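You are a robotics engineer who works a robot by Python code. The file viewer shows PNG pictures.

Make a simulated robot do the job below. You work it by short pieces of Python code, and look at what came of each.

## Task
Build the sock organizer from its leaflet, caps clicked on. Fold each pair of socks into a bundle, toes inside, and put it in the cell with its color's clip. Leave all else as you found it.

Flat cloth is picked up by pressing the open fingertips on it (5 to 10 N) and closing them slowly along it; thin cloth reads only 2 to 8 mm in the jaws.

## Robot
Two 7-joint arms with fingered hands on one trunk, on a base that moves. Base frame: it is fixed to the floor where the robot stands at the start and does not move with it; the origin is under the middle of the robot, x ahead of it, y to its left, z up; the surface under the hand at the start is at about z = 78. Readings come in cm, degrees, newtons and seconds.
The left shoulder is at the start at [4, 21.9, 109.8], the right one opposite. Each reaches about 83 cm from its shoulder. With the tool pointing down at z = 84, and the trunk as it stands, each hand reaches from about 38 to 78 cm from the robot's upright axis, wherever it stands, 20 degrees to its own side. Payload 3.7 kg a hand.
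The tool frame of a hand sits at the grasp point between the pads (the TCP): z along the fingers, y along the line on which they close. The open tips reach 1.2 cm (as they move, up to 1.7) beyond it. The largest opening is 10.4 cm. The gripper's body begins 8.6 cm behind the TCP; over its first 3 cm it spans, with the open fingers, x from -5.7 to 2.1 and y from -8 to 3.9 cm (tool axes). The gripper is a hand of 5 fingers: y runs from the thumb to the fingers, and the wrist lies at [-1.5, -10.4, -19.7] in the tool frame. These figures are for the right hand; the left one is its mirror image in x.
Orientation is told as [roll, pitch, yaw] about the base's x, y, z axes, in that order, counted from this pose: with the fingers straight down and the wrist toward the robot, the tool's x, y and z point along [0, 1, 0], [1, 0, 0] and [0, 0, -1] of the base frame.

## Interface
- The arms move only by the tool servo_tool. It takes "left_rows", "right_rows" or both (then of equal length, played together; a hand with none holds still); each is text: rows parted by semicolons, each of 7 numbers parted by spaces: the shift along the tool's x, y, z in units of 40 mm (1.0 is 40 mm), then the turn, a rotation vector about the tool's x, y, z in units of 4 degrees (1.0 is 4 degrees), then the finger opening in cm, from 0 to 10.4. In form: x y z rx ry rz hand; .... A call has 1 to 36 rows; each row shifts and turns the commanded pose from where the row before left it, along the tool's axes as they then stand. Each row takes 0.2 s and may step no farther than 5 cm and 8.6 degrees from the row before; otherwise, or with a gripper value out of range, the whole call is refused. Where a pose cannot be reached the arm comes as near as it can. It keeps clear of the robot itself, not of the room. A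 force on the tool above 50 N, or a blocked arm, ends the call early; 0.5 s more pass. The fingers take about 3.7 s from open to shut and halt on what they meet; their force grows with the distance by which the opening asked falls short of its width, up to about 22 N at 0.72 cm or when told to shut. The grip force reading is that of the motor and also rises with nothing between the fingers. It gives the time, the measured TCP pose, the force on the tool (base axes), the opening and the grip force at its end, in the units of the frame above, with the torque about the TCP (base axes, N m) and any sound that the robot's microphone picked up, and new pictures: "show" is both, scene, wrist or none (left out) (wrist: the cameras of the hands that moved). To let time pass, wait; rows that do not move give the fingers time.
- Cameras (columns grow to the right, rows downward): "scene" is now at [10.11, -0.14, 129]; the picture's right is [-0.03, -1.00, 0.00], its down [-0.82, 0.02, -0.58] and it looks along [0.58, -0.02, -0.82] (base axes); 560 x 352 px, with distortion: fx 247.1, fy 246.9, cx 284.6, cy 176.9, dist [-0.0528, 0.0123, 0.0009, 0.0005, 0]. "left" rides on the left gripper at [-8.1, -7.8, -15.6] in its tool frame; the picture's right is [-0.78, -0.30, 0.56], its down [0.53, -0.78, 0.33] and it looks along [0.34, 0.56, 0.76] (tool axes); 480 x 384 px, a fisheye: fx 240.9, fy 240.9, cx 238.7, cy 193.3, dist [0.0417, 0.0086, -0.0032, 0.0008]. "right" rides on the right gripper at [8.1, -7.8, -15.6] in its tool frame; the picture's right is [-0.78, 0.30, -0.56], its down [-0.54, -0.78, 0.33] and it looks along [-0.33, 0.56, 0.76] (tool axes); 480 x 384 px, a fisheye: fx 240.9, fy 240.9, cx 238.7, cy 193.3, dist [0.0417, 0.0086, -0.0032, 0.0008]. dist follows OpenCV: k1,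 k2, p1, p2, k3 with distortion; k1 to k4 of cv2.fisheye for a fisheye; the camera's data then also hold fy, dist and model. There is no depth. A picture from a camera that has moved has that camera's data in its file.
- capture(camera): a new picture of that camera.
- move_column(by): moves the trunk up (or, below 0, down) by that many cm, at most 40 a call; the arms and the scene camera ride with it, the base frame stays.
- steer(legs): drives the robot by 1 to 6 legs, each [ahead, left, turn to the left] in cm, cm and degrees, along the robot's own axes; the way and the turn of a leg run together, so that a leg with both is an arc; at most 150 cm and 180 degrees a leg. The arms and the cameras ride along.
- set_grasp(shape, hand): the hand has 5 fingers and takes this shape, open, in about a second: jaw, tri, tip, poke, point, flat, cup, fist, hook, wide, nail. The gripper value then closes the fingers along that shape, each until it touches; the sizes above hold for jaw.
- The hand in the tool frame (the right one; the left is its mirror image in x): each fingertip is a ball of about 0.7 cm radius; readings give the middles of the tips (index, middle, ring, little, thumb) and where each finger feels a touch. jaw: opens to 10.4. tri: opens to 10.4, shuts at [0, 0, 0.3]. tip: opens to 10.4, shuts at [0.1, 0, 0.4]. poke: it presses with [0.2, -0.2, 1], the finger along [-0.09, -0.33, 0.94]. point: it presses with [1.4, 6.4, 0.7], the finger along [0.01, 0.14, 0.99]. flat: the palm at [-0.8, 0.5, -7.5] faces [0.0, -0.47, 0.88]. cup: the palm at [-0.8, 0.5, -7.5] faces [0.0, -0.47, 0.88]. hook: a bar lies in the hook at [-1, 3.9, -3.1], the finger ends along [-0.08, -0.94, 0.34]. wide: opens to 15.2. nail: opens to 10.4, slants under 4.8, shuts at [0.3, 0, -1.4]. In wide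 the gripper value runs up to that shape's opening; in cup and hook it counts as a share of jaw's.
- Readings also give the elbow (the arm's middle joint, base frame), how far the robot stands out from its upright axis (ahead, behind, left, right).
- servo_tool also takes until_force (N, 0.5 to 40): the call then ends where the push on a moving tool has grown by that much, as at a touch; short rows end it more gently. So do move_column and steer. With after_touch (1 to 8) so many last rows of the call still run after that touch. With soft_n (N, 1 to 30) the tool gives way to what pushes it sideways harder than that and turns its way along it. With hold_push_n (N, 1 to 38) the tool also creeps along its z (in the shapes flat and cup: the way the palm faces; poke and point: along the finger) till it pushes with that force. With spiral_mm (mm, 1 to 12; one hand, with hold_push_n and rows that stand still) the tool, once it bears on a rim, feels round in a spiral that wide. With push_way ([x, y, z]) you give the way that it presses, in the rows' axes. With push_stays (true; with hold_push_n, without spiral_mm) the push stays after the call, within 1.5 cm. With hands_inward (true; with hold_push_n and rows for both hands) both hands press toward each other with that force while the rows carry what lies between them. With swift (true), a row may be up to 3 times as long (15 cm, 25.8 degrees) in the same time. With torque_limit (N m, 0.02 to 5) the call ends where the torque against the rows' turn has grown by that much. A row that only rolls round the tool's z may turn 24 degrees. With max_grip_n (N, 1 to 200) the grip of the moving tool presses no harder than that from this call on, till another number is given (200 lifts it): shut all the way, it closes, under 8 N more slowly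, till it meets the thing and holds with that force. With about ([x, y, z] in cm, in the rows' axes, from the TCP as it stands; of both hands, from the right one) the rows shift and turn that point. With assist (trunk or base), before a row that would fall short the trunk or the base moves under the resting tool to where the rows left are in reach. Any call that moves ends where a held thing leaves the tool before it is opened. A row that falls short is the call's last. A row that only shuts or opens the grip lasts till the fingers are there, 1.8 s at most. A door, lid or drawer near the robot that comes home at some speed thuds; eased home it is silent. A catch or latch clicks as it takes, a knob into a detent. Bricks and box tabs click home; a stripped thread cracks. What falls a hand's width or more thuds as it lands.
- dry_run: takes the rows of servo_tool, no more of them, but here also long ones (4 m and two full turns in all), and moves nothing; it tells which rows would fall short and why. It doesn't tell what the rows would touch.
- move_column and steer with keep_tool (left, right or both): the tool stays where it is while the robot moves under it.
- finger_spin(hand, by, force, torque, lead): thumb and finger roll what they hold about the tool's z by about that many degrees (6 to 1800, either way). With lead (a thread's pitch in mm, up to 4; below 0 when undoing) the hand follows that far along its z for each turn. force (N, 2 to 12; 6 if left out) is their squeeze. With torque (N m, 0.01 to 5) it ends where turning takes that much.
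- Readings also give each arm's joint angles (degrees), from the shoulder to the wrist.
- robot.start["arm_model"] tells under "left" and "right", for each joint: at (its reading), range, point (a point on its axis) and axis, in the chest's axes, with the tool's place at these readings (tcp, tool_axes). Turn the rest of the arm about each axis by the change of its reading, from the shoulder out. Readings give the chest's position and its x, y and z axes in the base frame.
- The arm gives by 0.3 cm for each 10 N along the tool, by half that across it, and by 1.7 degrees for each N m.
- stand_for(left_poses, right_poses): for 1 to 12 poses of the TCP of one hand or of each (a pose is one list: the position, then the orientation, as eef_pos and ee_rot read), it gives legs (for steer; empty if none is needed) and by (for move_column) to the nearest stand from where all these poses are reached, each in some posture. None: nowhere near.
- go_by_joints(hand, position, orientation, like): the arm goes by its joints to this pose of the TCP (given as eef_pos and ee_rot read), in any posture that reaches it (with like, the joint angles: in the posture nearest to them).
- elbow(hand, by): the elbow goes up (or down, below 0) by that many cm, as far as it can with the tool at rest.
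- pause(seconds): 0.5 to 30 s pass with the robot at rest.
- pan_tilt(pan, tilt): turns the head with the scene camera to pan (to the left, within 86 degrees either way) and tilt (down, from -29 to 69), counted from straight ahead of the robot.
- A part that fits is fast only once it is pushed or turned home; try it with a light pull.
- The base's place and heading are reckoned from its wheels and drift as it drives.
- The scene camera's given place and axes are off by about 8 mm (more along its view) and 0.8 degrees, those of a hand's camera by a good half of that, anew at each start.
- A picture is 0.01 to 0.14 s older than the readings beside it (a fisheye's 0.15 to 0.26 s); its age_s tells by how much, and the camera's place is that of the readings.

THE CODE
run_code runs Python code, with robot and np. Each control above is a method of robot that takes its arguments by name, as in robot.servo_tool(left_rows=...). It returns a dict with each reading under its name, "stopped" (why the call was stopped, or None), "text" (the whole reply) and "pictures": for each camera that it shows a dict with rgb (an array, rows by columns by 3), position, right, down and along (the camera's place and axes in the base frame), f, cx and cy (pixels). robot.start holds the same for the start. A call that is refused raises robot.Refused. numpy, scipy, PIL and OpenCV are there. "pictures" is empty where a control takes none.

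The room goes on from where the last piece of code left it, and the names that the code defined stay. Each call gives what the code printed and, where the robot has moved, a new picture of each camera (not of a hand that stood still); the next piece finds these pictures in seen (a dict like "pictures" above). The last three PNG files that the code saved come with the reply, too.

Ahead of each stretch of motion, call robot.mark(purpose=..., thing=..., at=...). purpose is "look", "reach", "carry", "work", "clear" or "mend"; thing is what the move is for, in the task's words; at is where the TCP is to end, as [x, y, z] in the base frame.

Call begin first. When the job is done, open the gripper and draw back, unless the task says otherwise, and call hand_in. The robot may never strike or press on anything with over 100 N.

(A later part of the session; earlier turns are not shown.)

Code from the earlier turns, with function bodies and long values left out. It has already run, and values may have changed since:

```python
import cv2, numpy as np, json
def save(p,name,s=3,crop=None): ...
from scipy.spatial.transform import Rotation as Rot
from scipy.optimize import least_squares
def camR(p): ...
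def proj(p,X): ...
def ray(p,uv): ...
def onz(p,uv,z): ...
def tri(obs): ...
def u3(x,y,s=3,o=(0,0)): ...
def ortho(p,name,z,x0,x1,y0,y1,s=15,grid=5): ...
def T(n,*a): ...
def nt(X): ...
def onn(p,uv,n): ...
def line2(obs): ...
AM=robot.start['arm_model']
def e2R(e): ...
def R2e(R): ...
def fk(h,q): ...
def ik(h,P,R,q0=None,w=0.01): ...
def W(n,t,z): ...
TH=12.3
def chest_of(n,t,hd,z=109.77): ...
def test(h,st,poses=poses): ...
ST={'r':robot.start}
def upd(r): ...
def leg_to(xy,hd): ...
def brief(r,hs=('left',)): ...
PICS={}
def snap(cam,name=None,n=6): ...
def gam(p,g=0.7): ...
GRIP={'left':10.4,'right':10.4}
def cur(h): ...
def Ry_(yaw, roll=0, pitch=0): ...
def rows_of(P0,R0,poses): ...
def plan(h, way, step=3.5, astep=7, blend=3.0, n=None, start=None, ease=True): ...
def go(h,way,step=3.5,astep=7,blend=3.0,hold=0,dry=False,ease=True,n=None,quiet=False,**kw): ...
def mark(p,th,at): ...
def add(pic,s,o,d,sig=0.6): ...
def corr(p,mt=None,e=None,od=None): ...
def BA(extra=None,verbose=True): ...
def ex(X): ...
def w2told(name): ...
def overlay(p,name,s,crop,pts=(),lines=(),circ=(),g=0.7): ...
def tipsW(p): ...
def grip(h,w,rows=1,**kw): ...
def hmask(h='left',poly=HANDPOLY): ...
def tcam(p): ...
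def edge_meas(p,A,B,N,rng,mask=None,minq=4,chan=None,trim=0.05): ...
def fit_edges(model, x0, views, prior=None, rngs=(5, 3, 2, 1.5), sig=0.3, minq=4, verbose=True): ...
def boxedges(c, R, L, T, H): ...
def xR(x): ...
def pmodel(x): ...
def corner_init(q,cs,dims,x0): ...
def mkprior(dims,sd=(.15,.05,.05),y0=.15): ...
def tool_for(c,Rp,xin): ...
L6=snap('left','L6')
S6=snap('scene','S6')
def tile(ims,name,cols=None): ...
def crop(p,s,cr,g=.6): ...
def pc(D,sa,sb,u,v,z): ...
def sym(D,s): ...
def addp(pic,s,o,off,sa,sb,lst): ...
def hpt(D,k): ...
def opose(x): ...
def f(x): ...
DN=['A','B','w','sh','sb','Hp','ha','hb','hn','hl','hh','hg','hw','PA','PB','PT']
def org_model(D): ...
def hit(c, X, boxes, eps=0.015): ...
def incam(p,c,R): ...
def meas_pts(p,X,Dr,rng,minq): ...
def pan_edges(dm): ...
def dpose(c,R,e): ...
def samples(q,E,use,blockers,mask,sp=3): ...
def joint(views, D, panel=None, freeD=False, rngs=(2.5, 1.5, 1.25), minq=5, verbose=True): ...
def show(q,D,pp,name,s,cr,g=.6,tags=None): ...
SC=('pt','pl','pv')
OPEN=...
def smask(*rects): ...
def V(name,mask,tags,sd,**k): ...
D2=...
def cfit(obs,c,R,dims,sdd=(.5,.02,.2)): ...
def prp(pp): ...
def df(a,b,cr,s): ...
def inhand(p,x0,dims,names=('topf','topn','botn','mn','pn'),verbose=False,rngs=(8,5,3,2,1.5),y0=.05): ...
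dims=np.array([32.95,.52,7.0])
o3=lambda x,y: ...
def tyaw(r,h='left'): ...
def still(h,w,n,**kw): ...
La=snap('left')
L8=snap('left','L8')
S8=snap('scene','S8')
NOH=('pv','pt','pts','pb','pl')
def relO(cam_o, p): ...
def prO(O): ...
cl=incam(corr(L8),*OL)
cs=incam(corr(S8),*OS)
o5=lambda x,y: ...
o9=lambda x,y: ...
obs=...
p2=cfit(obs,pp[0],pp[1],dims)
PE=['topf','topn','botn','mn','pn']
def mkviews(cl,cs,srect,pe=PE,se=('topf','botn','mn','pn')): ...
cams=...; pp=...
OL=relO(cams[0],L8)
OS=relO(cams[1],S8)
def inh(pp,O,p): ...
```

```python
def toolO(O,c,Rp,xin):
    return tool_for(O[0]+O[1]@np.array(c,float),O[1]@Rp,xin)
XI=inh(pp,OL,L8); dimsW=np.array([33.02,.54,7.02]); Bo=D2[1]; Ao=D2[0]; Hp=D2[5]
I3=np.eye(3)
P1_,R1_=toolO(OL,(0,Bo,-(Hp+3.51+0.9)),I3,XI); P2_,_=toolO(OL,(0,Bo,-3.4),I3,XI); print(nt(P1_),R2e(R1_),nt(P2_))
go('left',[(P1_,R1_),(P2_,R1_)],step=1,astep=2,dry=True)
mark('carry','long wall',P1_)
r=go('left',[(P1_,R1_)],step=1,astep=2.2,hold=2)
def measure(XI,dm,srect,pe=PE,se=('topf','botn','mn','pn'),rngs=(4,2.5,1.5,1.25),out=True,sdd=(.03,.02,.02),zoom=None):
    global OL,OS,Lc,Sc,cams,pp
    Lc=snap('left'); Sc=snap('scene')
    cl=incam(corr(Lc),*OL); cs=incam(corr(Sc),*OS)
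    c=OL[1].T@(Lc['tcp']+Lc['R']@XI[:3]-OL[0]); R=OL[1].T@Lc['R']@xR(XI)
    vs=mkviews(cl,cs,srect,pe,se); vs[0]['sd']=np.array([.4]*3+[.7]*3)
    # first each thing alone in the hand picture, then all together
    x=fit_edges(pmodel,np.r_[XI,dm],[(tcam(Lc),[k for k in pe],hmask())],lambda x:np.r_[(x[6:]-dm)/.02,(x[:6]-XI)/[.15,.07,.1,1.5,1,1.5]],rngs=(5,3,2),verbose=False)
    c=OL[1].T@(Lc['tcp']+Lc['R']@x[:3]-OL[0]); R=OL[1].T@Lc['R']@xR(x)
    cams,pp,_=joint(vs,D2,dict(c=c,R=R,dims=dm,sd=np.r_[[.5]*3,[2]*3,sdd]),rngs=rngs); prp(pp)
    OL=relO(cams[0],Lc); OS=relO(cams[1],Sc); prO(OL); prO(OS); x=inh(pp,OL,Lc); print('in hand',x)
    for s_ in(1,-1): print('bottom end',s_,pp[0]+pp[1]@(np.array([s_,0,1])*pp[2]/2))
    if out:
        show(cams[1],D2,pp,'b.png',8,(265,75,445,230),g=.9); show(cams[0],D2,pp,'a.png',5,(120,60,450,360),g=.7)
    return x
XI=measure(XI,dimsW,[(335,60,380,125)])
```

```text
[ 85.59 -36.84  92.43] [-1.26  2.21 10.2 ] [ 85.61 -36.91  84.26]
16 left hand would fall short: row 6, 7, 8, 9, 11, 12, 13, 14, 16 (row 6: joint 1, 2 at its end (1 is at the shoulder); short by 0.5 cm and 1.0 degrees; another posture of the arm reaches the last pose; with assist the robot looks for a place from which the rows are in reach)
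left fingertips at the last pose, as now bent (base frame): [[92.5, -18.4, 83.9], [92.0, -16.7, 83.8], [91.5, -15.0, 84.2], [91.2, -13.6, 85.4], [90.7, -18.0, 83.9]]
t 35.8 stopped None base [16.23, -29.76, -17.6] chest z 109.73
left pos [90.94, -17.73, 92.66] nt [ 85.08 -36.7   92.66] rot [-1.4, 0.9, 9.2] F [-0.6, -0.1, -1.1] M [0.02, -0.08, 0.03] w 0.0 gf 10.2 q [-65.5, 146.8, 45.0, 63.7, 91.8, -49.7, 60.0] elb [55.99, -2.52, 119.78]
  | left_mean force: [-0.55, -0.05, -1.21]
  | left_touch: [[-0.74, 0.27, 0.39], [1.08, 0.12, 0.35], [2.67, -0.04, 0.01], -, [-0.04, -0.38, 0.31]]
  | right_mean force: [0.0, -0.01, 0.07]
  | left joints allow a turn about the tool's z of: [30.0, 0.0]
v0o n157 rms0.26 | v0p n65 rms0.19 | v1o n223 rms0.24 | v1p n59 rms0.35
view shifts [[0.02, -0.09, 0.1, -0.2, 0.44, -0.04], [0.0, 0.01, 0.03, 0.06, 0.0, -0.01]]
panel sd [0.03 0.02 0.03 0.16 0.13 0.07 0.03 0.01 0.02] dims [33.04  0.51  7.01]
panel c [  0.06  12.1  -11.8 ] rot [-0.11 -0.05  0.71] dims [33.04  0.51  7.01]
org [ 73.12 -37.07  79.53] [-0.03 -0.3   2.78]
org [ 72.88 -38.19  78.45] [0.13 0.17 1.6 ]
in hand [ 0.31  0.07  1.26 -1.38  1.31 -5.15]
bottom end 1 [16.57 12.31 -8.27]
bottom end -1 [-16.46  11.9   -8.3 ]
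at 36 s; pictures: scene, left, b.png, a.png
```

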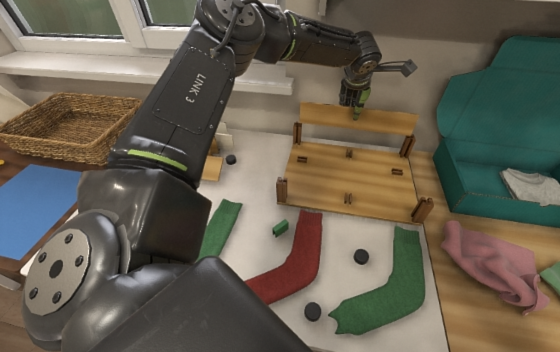

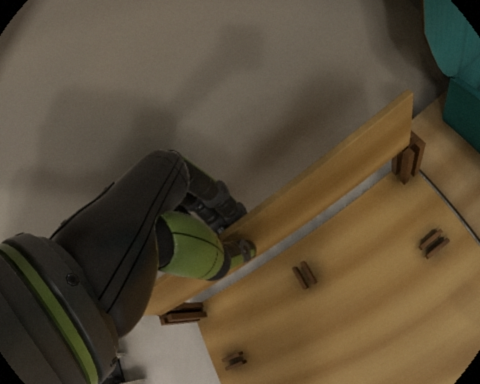

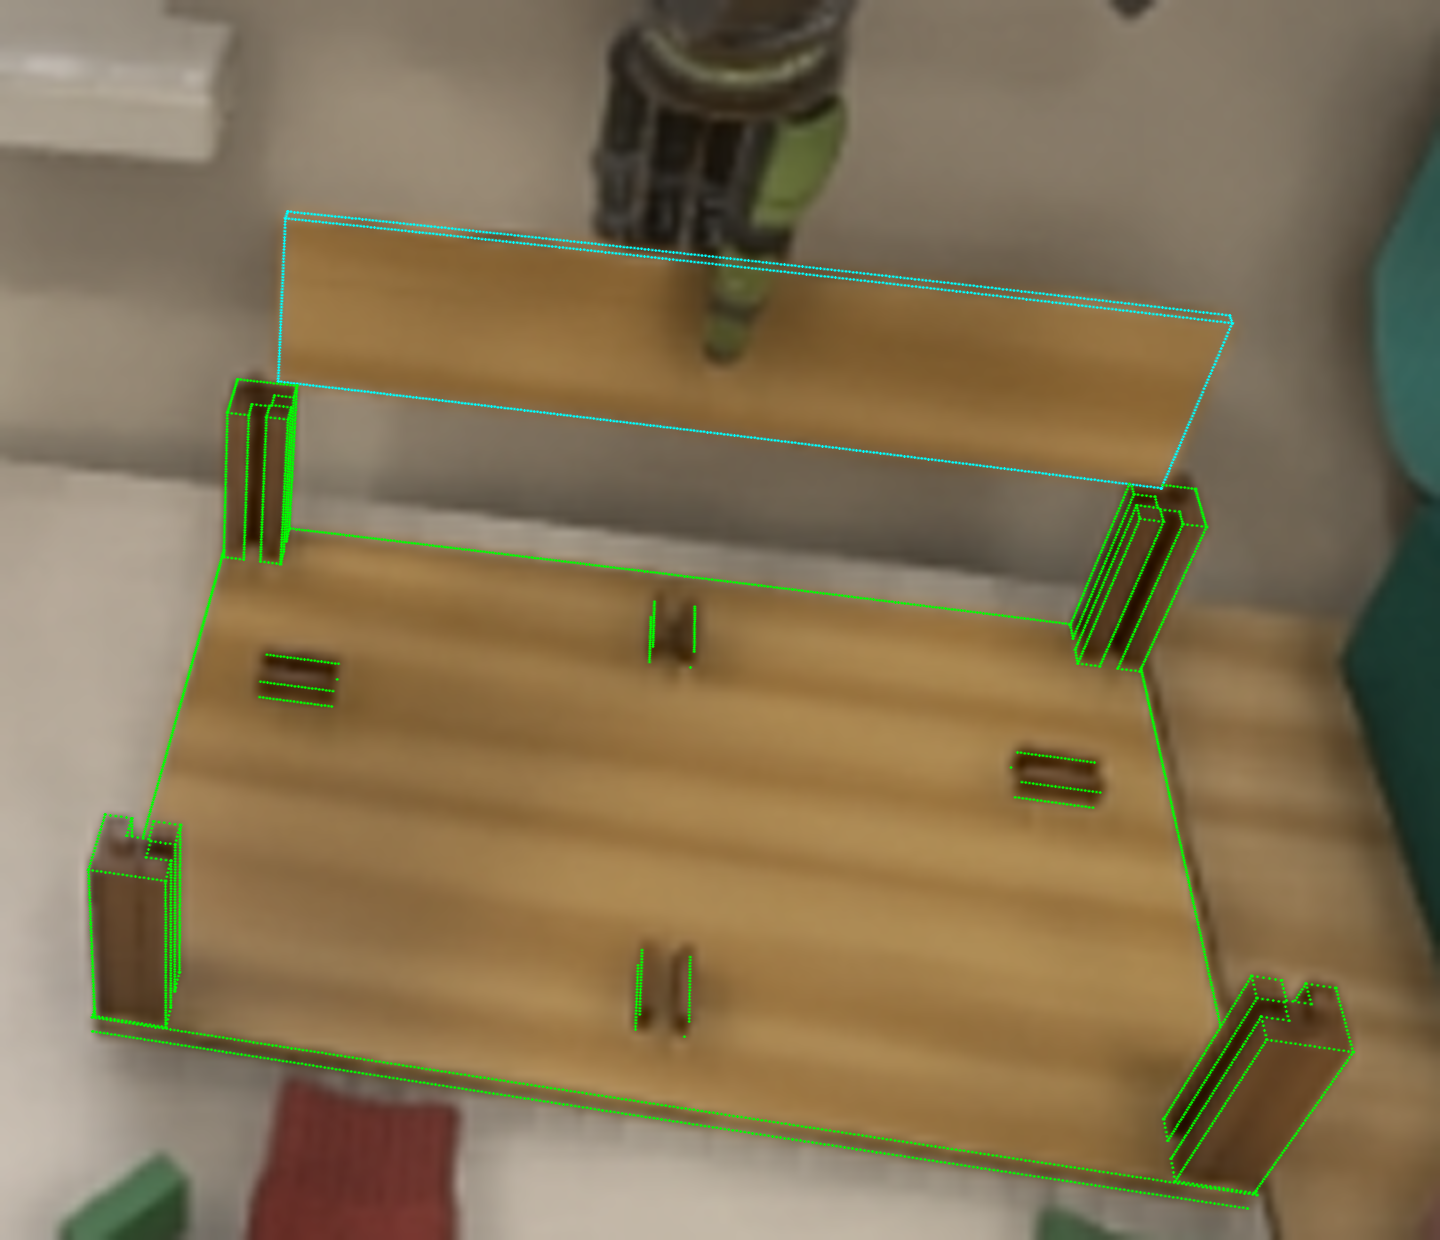

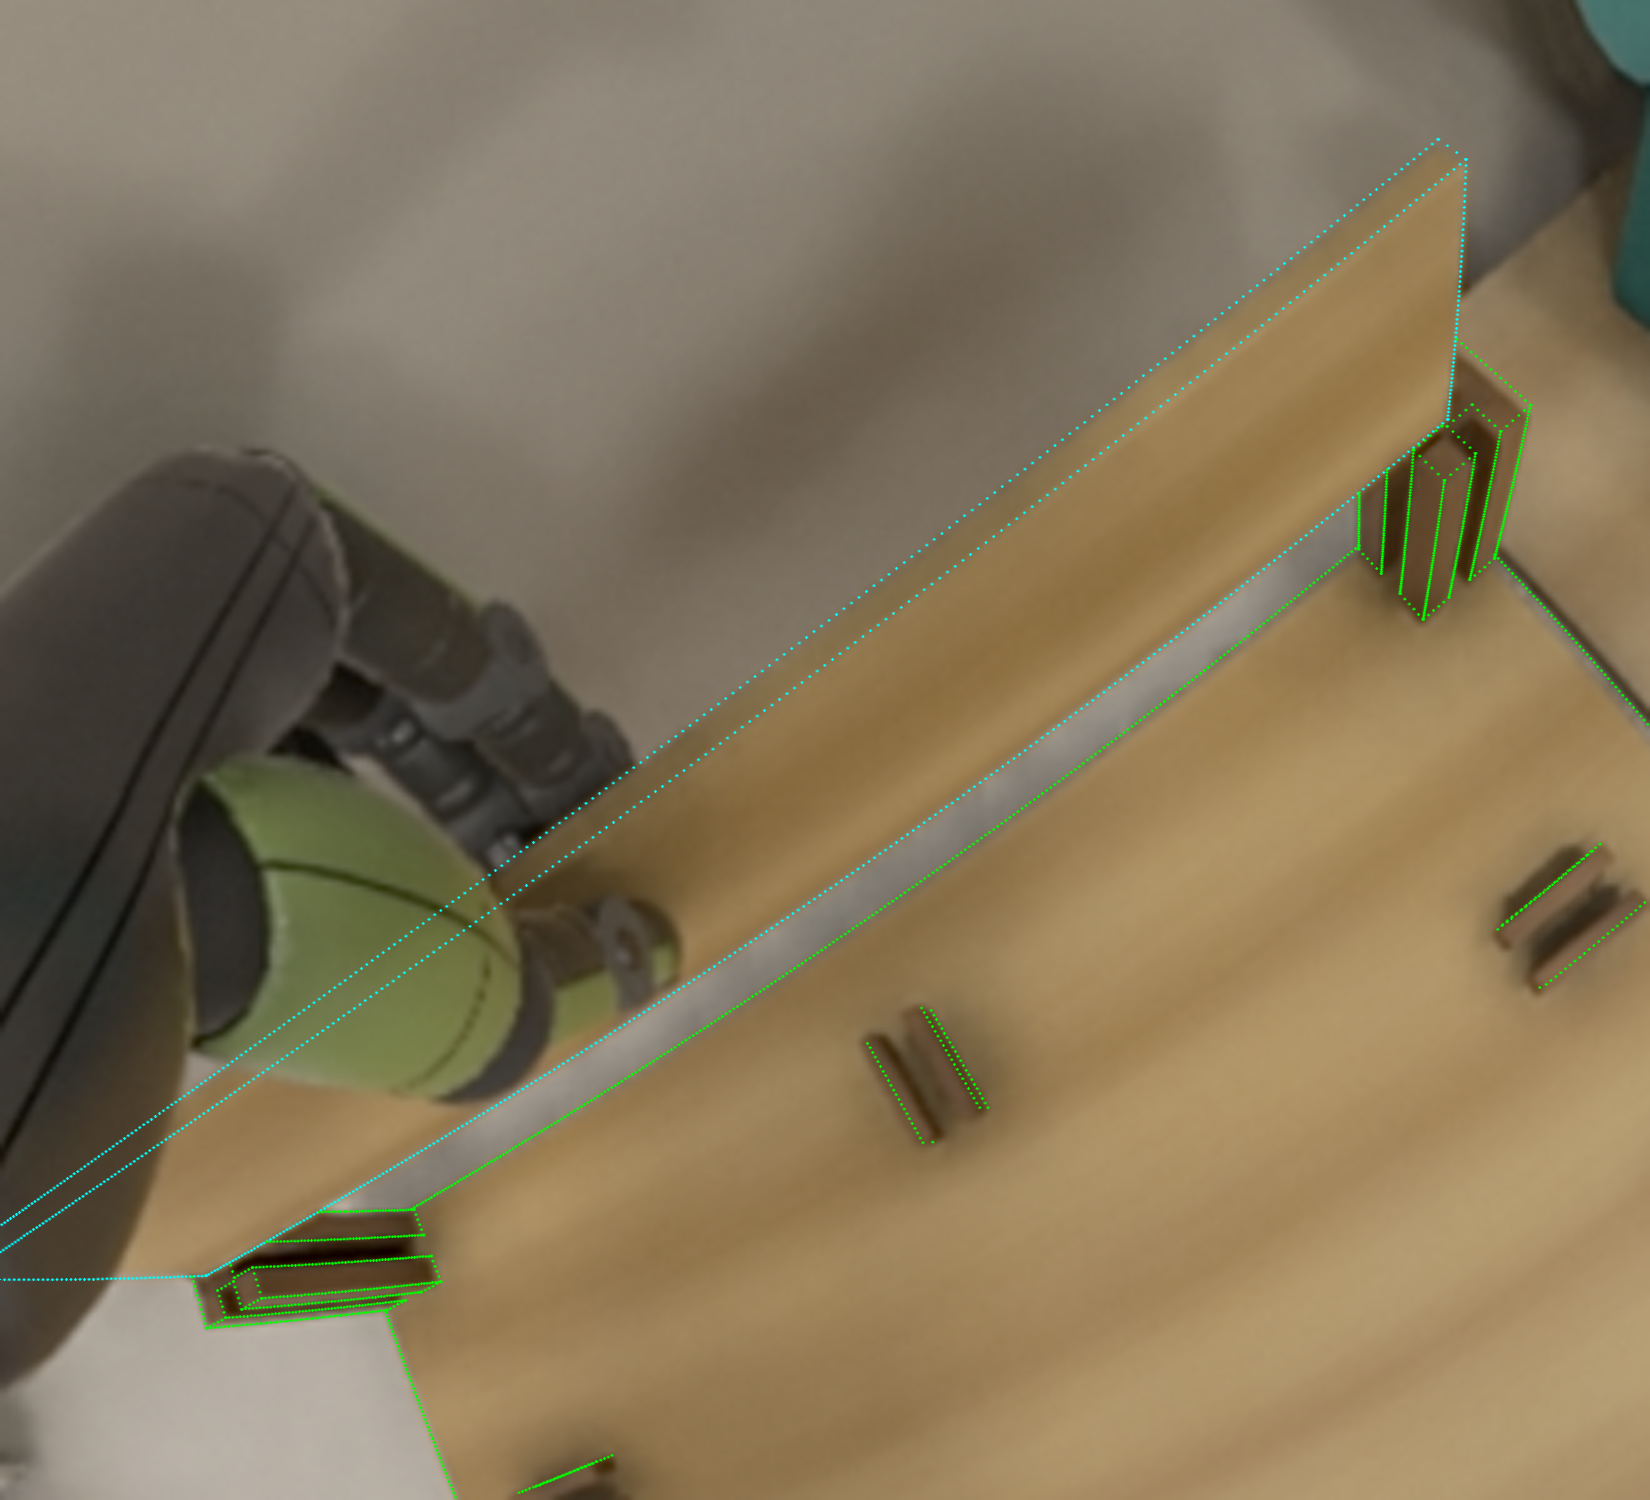

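```python
def swivel_scan(h,P,R,c,Rc,q0):
    # best joint margin over the elbow's circle in the branch of q0
    m=AM[h]; rg=np.array(m['range']); Pc=Rc.T@(P-c); Rr=Rc.T@R
    def f(q):
        p,R_,_=fk(h,q); mg=np.minimum(q-rg[:,0],rg[:,1]-q)
        return np.r_[(p-Pc)*10,Rot.from_matrix(R_@Rr.T).as_rotvec()*300,np.exp(-mg/8)]
    s=least_squares(f,np.array(q0,float),max_nfev=200); q=s.x; mg=np.minimum(q-rg[:,0],rg[:,1]-q)
    return np.round(q).astype(int).tolist(),round(mg.min(),1),round(np.linalg.norm(s.fun[:6])/10,2)
P1_,R1_=toolO(OL,(0,Bo,-(Hp+3.51+0.4)),I3,XI); P2_,_=toolO(OL,(0,Bo,-3.4),I3,XI); print(nt(P1_),R2e(R1_))
q0=ST['r']['left_joint angles']
for st in [(9.5,-32.5,-30,109.7),(9.5,-32.5,-30,106.7),(9.5,-35.5,-30,109.7),(9.5,-36.5,-30,109.7),(9.5,-36.5,-30,106.7),(9.,-36,-35,109.7),(9,-33,-36,109.7)]:
    c,Rc=chest_of(*st); print(st,swivel_scan('left',P1_,R1_,c,Rc,q0),swivel_scan('left',P2_,R1_,c,Rc,q0))
```

```text
[ 85.37 -36.74  91.94] [-1.37  1.02  9.91]
(9.5, -32.5, -30, 109.7) ([-67, 148, 43, 61, 94, -48, 60], np.float64(-1.0), np.float64(0.01)) ([-72, 152, 34, 60, 96, -37, 66], np.float64(-6.1), np.float64(0.02))
(9.5, -32.5, -30, 106.7) ([-65, 147, 47, 61, 93, -53, 57], np.float64(-0.2), np.float64(0.0)) ([-70, 150, 37, 61, 95, -42, 63], np.float64(-3.7), np.float64(0.01))
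(9.5, -35.5, -30, 109.7) ([-64, 145, 39, 65, 95, -46, 59], np.float64(2.4), np.float64(0.0)) ([-69, 149, 30, 64, 96, -35, 65], np.float64(-3.4), np.float64(0.01))
(9.5, -36.5, -30, 109.7) ([-63, 144, 38, 66, 95, -45, 58], np.float64(3.4), np.float64(0.0)) ([-69, 148, 29, 65, 96, -34, 65], np.float64(-2.5), np.float64(0.01))
(9.5, -36.5, -30, 106.7) ([-61, 143, 42, 65, 95, -50, 56], np.float64(4.5), np.float64(0.0)) ([-66, 146, 32, 66, 95, -38, 63], np.float64(0.1), np.float64(0.0))
(9.0, -36, -35, 109.7) ([-58, 138, 32, 70, 94, -44, 61], np.float64(8.2), np.float64(0.0)) ([-64, 143, 23, 69, 94, -32, 68], np.float64(1.6), np.float64(0.0))
(9, -33, -36, 109.7) ([-60, 140, 34, 68, 94, -46, 62], np.float64(6.3), np.float64(0.0)) ([-66, 145, 25, 67, 94, -34, 70], np.float64(-0.1), np.float64(0.0))
at 36 s; pictures: none, as the robot has not moved
```

```python
mark('carry','long wall',P1_)
lg=leg_to(W(9.4,-36.2,0),-17.6); print(lg)
r=upd(robot.steer(legs=[lg],keep_tool='left')); brief(r,('left','right')); print(nt(list(r['robot x, y, heading'][:2])+[0]))
def relocS(srect=(),rngs=(6,4,2.5,1.5)):
    global OS
    S=snap('scene'); v=dict(p=incam(corr(S),*OS),mask=smask(*srect),tags=('pl','pv'),sd=np.array([.5,.5,.1,.1,.1,.7]))
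    cams_,_,_=joint([v],D2,None,rngs=rngs); OS=relO(cams_[0],S); prO(OS); return S,cams_[0]
relocS([(280,60,440,135)])
XI=measure(XI,dimsW,[(315,60,380,125)])
```

```text
[1.7252731320705679, -3.236386611144428, 0.0]
t 37.6 stopped None base [16.84, -33.46, -17.6] chest z 109.73
left pos [91.17, -17.75, 92.56] nt [ 85.3  -36.76  92.56] rot [-1.4, 0.9, 9.1] F [-0.2, -0.2, -1.0] M [0.04, -0.03, 0.03] w 0.0 gf 10.1 q [-63.6, 141.8, 43.7, 67.1, 90.7, -48.6, 58.4] elb [55.91, -3.21, 120.02]
right pos [63.73, -64.34, 102.48] nt [ 48.56 -76.44 102.48] rot [-0.2, 0.6, -17.6] F [0.0, -0.1, 0.1] M [0.01, 0.01, 0.01] w 10.37 gf 0.0 q [84.1, 36.2, -57.5, 102.5, -121.9, 100.3, -126.4] elb [34.61, -80.09, 108.11]
  | left_touch: [[-0.71, 0.33, 0.45], [1.14, 0.06, 0.41], [2.68, -0.01, -0.03], -, [-0.01, -0.41, 0.27]]
[  9.33 -36.28   0.  ]
v0o n169 rms0.31
view shifts [[0.06, 0.01, -0.01, -0.01, -0.03, -0.06]]
org [ 72.89 -38.13  78.46] [0.1  0.16 1.66]
v0o n168 rms0.28 | v0p n70 rms0.22 | v1o n214 rms0.30 | v1p n52 rms0.36
view shifts [[-0.01, -0.04, 0.08, -0.03, -0.07, 0.07], [-0.01, 0.01, 0.02, -0.05, -0.08, 0.06]]
panel sd [0.03 0.02 0.03 0.16 0.13 0.07 0.03 0.01 0.02] dims [33.05  0.47  7.01]
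panel c [ -0.02  12.35 -11.75] rot [-0.    0.05  0.66] dims [33.05  0.47  7.01]
org [ 73.08 -37.09  79.46] [-0.09 -0.33  2.71]
org [ 72.9  -38.13  78.45] [0.01 0.11 1.6 ]
in hand [ 0.3   0.06  1.27 -1.3   1.33 -5.23]
bottom end 1 [16.51 12.54 -8.26]
bottom end -1 [-16.54  12.16  -8.23]
at 38 s; pictures: scene, right, b.png, a.png
```

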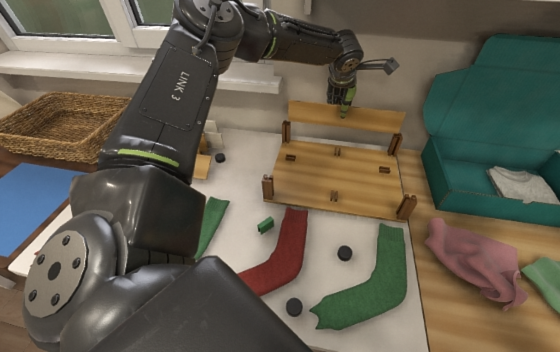

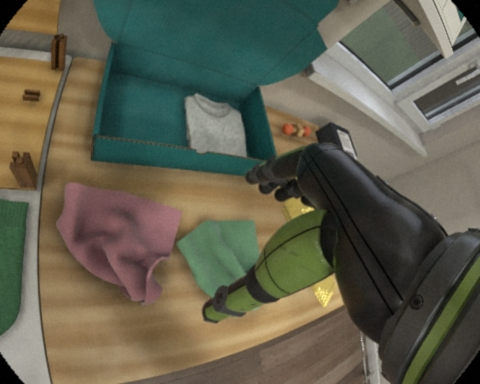

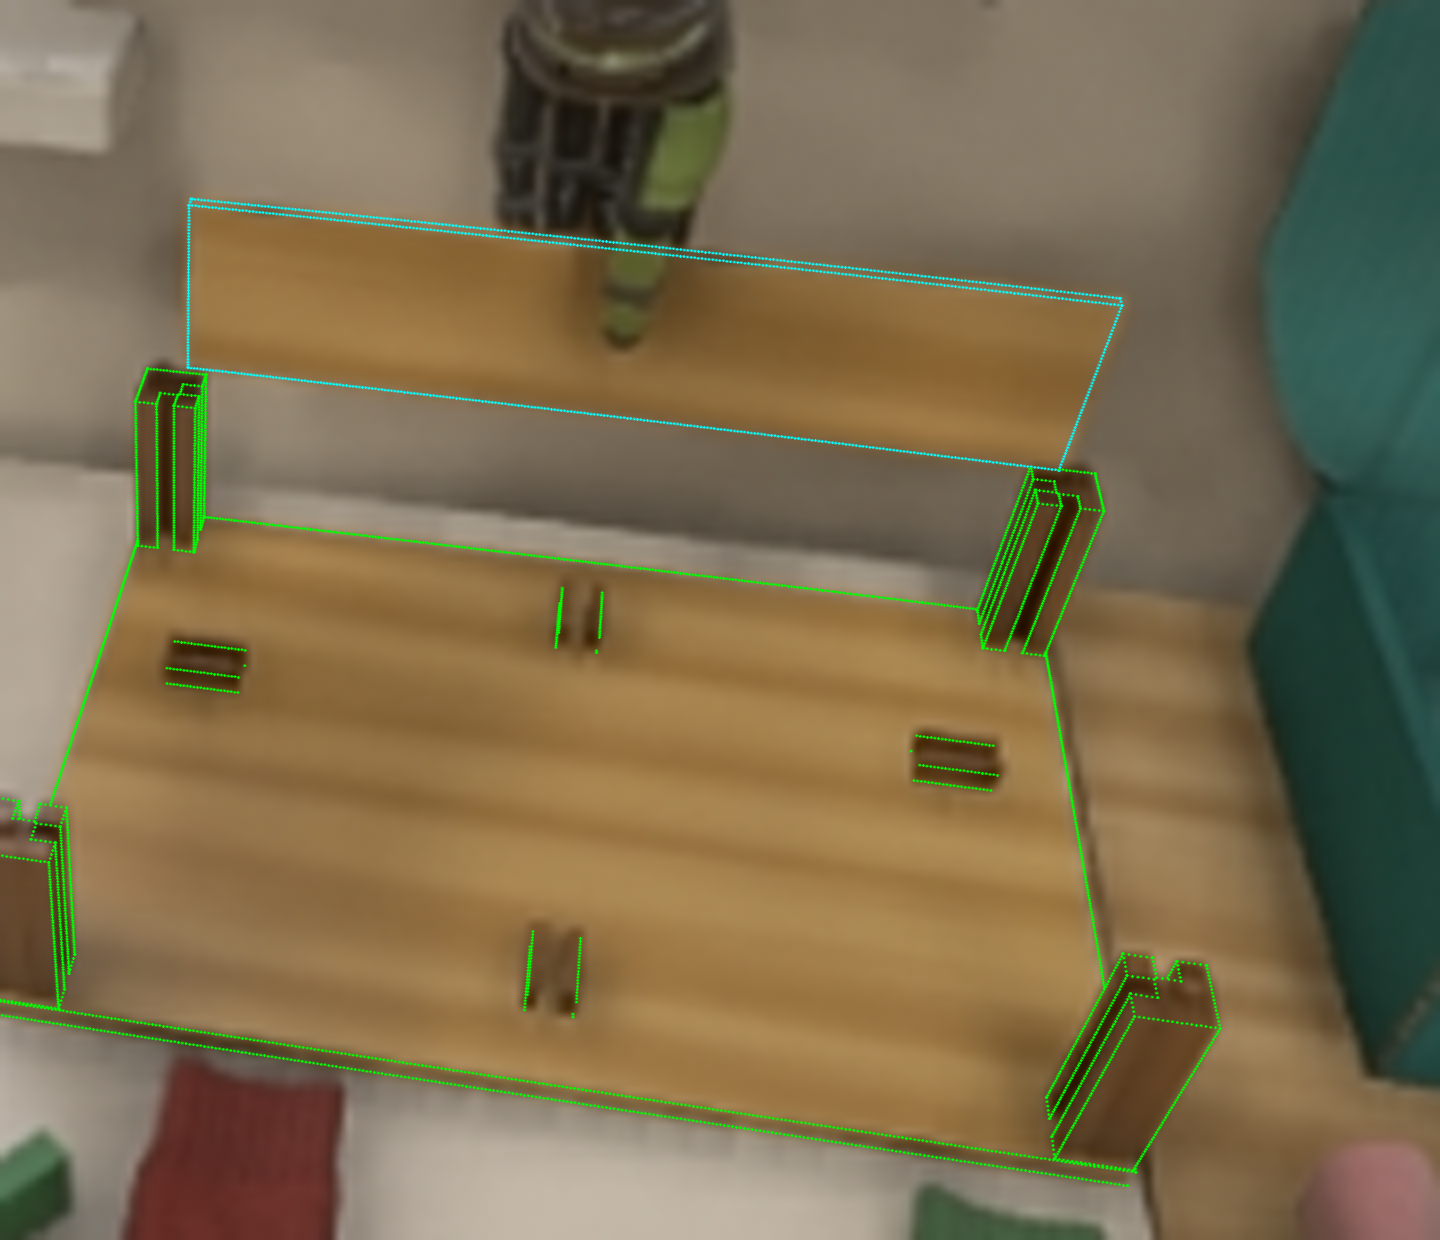

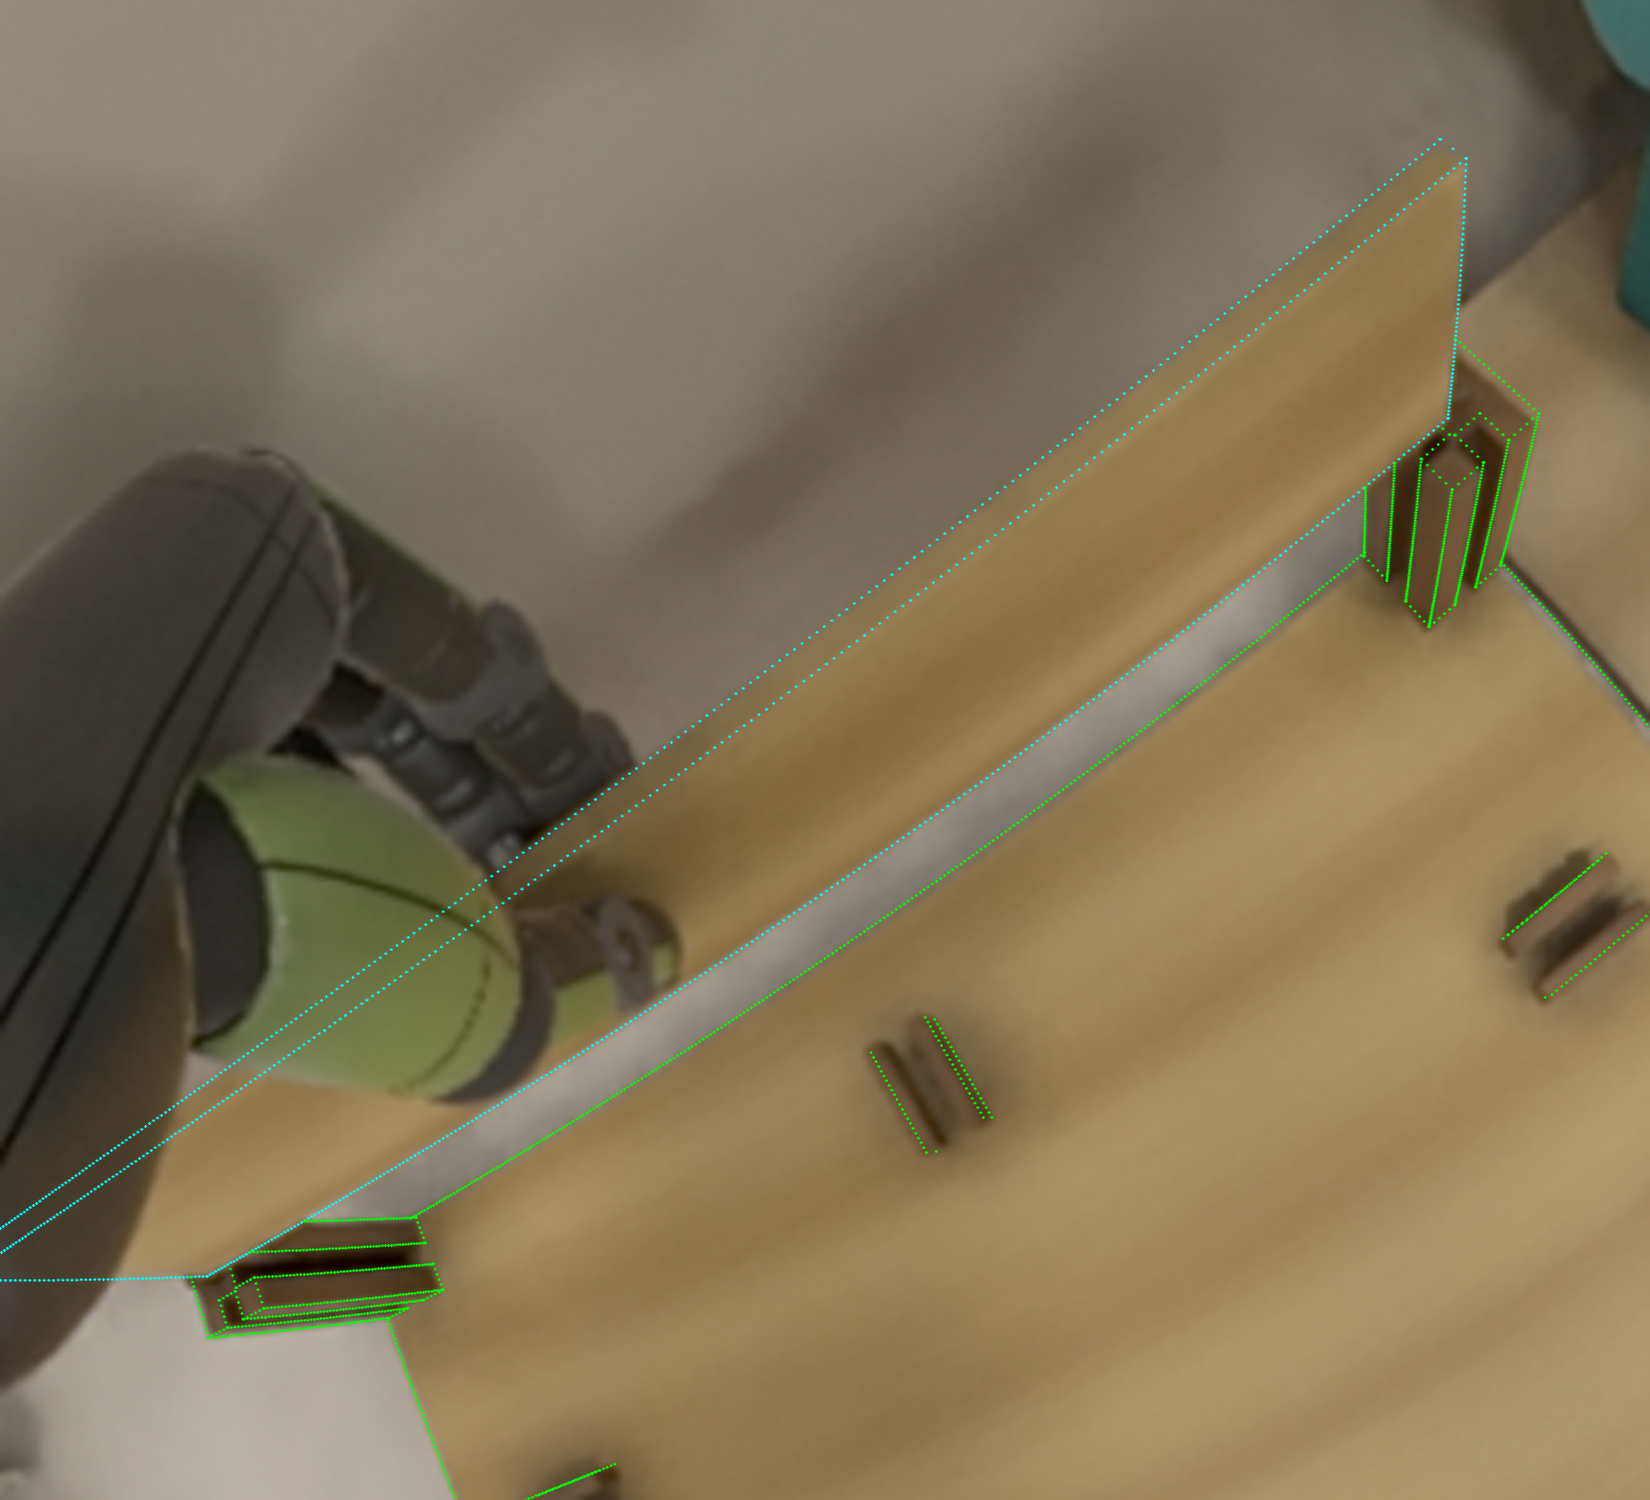

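```python
def correct(c,Rp=I3,step=.6,astep=1.0,hold=1,**kw):
    # move the held thing from its measured pose pp to (c,Rp) in the organizer frame
    P,R=cur('left'); dR=OL[1]@Rp@pp[1].T@OL[1].T; c0=OL[0]+OL[1]@pp[0]; c1=OL[0]+OL[1]@np.array(c,float)
    return go('left',[(c1+dR@(P-c0),dR@R)],step=step,astep=astep,hold=hold,**kw)
r=correct((0,Bo,-11.05))
XI=measure(XI,np.array([33.04,.5,7.01]),[(315,60,380,125)],out=False)
tile([show(cams[0],D2,pp,None,12,(380,110,450,195)),show(cams[0],D2,pp,None,12,(145,275,215,360))],'a.png')
```

```text
t 38.4 stopped None base [16.84, -33.47, -17.6] chest z 109.73
left pos [91.25, -17.63, 91.88] nt [ 85.4  -36.66  91.88] rot [-1.4, 1.0, 9.6] F [-0.2, -0.1, -0.7] M [0.02, 0.0, 0.03] w 0.0 gf 10.1 q [-64.2, 141.9, 43.4, 66.9, 90.3, -48.1, 59.3] elb [56.01, -3.29, 119.7]
  | left_touch: [[-0.68, 0.36, 0.33], [1.07, 0.08, 0.4], [2.66, -0.01, 0.0], -, [0.04, -0.37, 0.28]]
  | left joints allow a turn about the tool's z of: [30.0, -10.0]
v0o n172 rms0.32 | v0p n72 rms0.24 | v1o n207 rms0.29 | v1p n47 rms0.27
view shifts [[0.28, 0.02, 0.31, -0.48, 0.12, 0.15], [0.01, 0.02, 0.05, 0.04, -0.0, -0.03]]
panel sd [0.04 0.02 0.03 0.17 0.14 0.07 0.03 0.01 0.02] dims [33.05  0.48  7.01]
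panel c [ -0.29  12.58 -11.11] rot [ 0.83  0.12 -0.07] dims [33.05  0.48  7.01]
org [ 73.09 -36.81  79.14] [ 0.03 -0.82  2.56]
org [ 72.92 -38.12  78.4 ] [0.01 0.16 1.63]
in hand [ 0.15  0.13  1.44 -1.04  1.5  -5.32]
bottom end 1 [16.24 12.51 -7.64]
bottom end -1 [-16.81  12.55  -7.57]
at 38 s; pictures: scene, left, a.png
```

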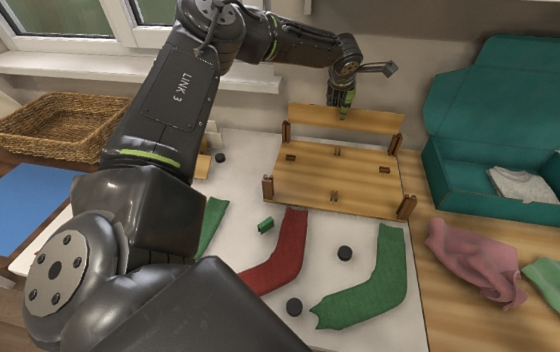

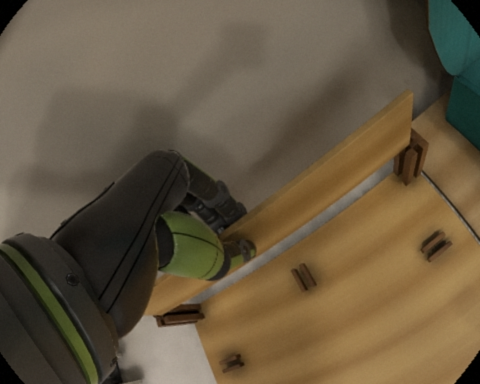

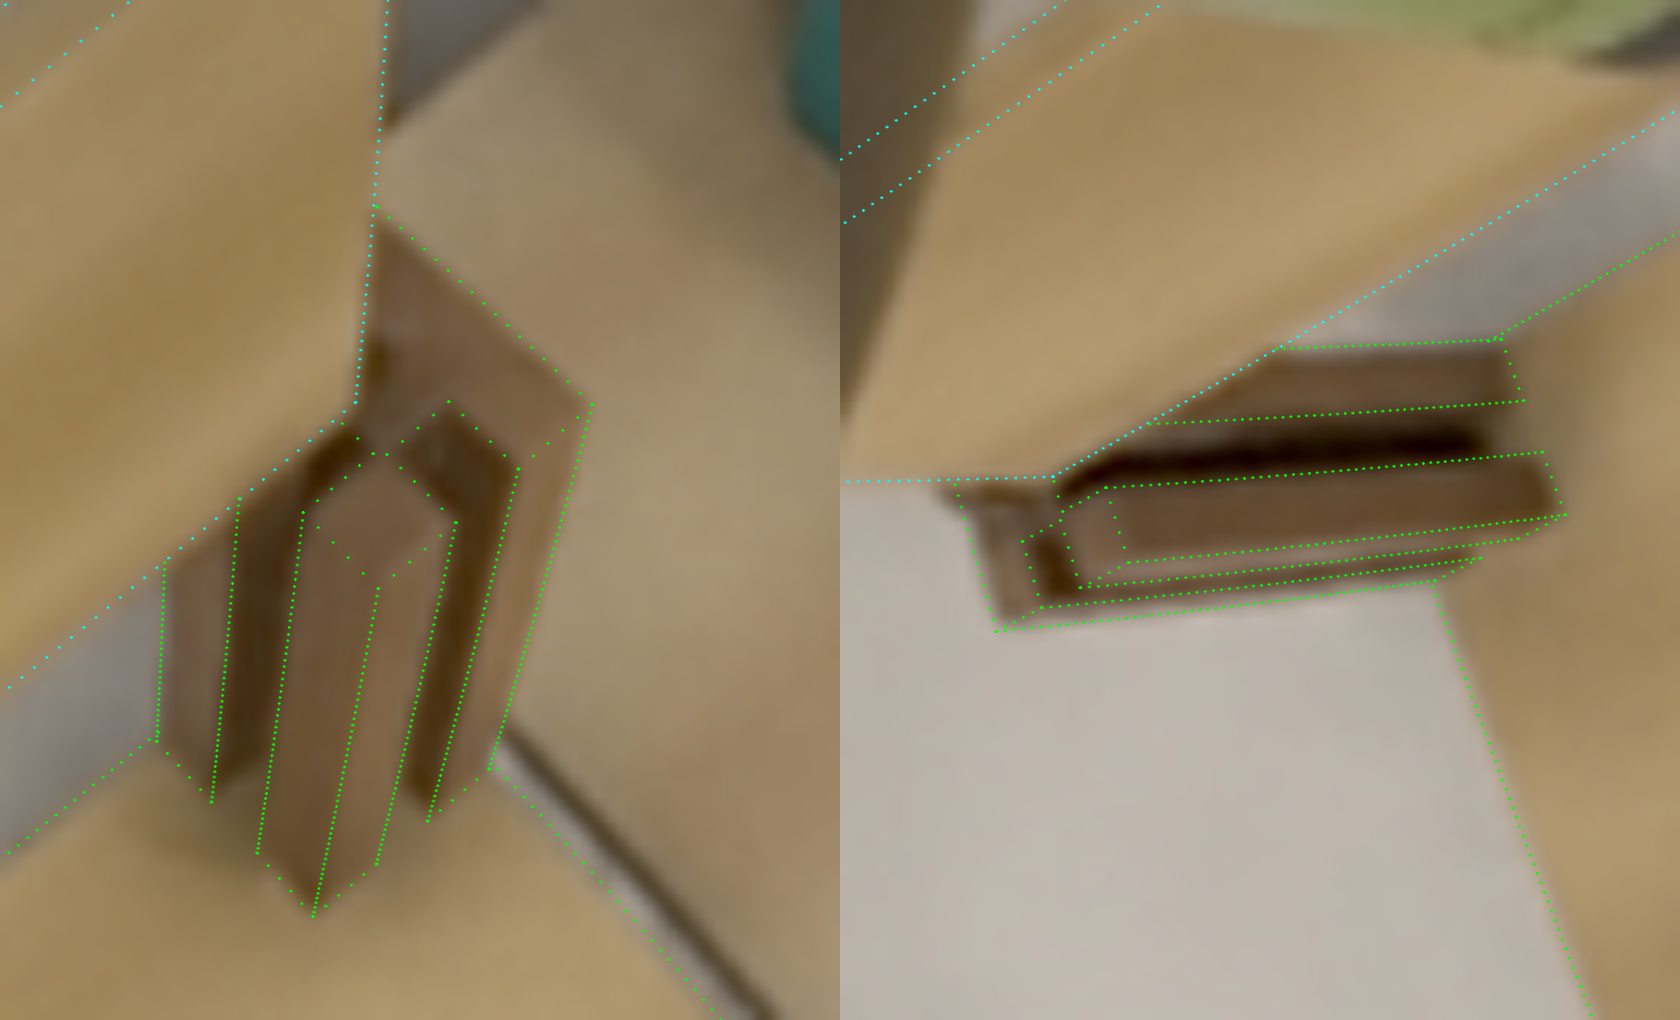

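```python
PICS['L9']=Lc; PICS['S9']=Sc
def viewT(name,O,mask,tags,sd,**k): return dict(p=incam(corr(PICS[name]),*O),mask=mask,tags=tags,sd=np.array(sd),**k)
vs=mkviews(cams[0],cams[1],[(315,60,380,125)]); vs[0]['sd']=np.array([.6]*3+[1]*3)
vs+=[V('L1',hmask('left',OPEN),NOH,[.15]*3+[.5]*3),V('R1',hmask('right',OPEN),NOH,[.3]*3+[.5]*3),V('S2',None,SC,[.15]*3+[.3]*3)]
for Hp0 in (7.0,7.16,7.3):
    Dx=D2.copy(); Dx[5]=Hp0
    cams2,pp2,D3=joint(vs,Dx,dict(c=pp[0],R=pp[1],dims=pp[2],sd=np.array([1,1,1,4,4,4,.2,.02,.1])),freeD=True,rngs=(2.5,2,1.5,1.25,1.25))
    print(dict(zip(DN,np.round(D3,2).tolist()))); prp(pp2)
    for s_ in(1,-1): print('bottom end',s_,pp2[0]+pp2[1]@(np.array([s_,0,1])*pp2[2]/2))
tile([show(cams2[1],D3,pp2,None,16,(272,98,312,148),g=.9),show(cams2[1],D3,pp2,None,16,(375,108,415,158),g=.9),crop(Sc,16,(272,98,312,148),g=.9),crop(Sc,16,(375,108,415,158),g=.9)],'a.png',2)
```

```text
v0o n168 rms0.29 | v0p n73 rms0.26 | v1o n212 rms0.26 | v1p n52 rms0.27 | v2o n265 rms0.23 | v3o n158 rms0.32 | v4o n228 rms0.25
view shifts [[-0.03, 0.01, -0.01, 0.12, 0.11, -0.03], [0.0, -0.02, -0.08, 0.16, 0.03, -0.01], [0.05, -0.02, -0.06, -0.09, 0.24, -0.05], [-0.04, -0.19, -0.15, 0.43, 0.33, -0.03], [-0.06, -0.06, 0.08, 0.36, 0.13, 0.06]]
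panel sd [0.03 0.03 0.04 0.24 0.13 0.07 0.06 0.01 0.04] dims [33.45  0.47  7.06]
{'A': 17.2, 'B': 12.37, 'w': 1.19, 'sh': 0.35, 'sb': 0.43, 'Hp': 7.16, 'ha': 14.15, 'hb': 9.32, 'hn': 3.72, 'hl': 1.4, 'hh': 0.8, 'hg': 0.3, 'hw': 0.5, 'PA': 18.47, 'PB': 13.66, 'PT': 0.9}
panel c [ -0.06  12.59 -11.05] rot [ 0.64 -0.14  0.08] dims [33.45  0.47  7.06]
bottom end 1 [16.65 12.57 -7.48]
bottom end -1 [-16.8   12.52  -7.56]
v0o n168 rms0.29 | v0p n72 rms0.22 | v1o n212 rms0.26 | v1p n52 rms0.27 | v2o n264 rms0.22 | v3o n158 rms0.33 | v4o n228 rms0.25
view shifts [[-0.02, 0.0, -0.01, 0.12, 0.09, -0.03], [0.0, -0.01, -0.07, 0.16, 0.04, -0.01], [0.05, -0.02, -0.05, -0.08, 0.24, -0.05], [-0.04, -0.18, -0.14, 0.43, 0.34, -0.03], [-0.06, -0.05, 0.09, 0.36, 0.13, 0.06]]
panel sd [0.03 0.03 0.04 0.24 0.13 0.07 0.06 0.01 0.04] dims [33.45  0.47  7.06]
{'A': 17.2, 'B': 12.37, 'w': 1.19, 'sh': 0.35, 'sb': 0.43, 'Hp': 7.16, 'ha': 14.15, 'hb': 9.32, 'hn': 3.72, 'hl': 1.4, 'hh': 0.8, 'hg': 0.3, 'hw': 0.5, 'PA': 18.47, 'PB': 13.66, 'PT': 0.9}
panel c [ -0.06  12.58 -11.05] rot [ 0.61 -0.17  0.08] dims [33.45  0.47  7.06]
bottom end 1 [16.65 12.57 -7.47]
bottom end -1 [-16.8   12.52  -7.57]
v0o n169 rms0.30 | v0p n72 rms0.23 | v1o n212 rms0.26 | v1p n52 rms0.28 | v2o n265 rms0.23 | v3o n159 rms0.32 | v4o n228 rms0.25
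view shifts [[-0.02, 0.01, -0.01, 0.1, 0.08, -0.03], [0.0, -0.01, -0.07, 0.16, 0.04, -0.01], [0.05, -0.02, -0.05, -0.09, 0.24, -0.05], [-0.03, -0.18, -0.14, 0.43, 0.37, -0.03], [-0.06, -0.05, 0.09, 0.36, 0.13, 0.06]]
panel sd [0.03 0.03 0.04 0.24 0.13 0.07 0.06 0.01 0.04] dims [33.46  0.47  7.07]
{'A': 17.2, 'B': 12.37, 'w': 1.19, 'sh': 0.35, 'sb': 0.43, 'Hp': 7.17, 'ha': 14.15, 'hb': 9.32, 'hn': 3.72, 'hl': 1.4, 'hh': 0.8, 'hg': 0.3, 'hw': 0.5, 'PA': 18.47, 'PB': 13.66, 'PT': 0.9}
panel c [ -0.06  12.58 -11.05] rot [ 0.61 -0.17  0.08] dims [33.46  0.47  7.07]
bottom end 1 [16.65 12.57 -7.47]
bottom end -1 [-16.8   12.52  -7.57]
at 38 s; pictures: a.png
```

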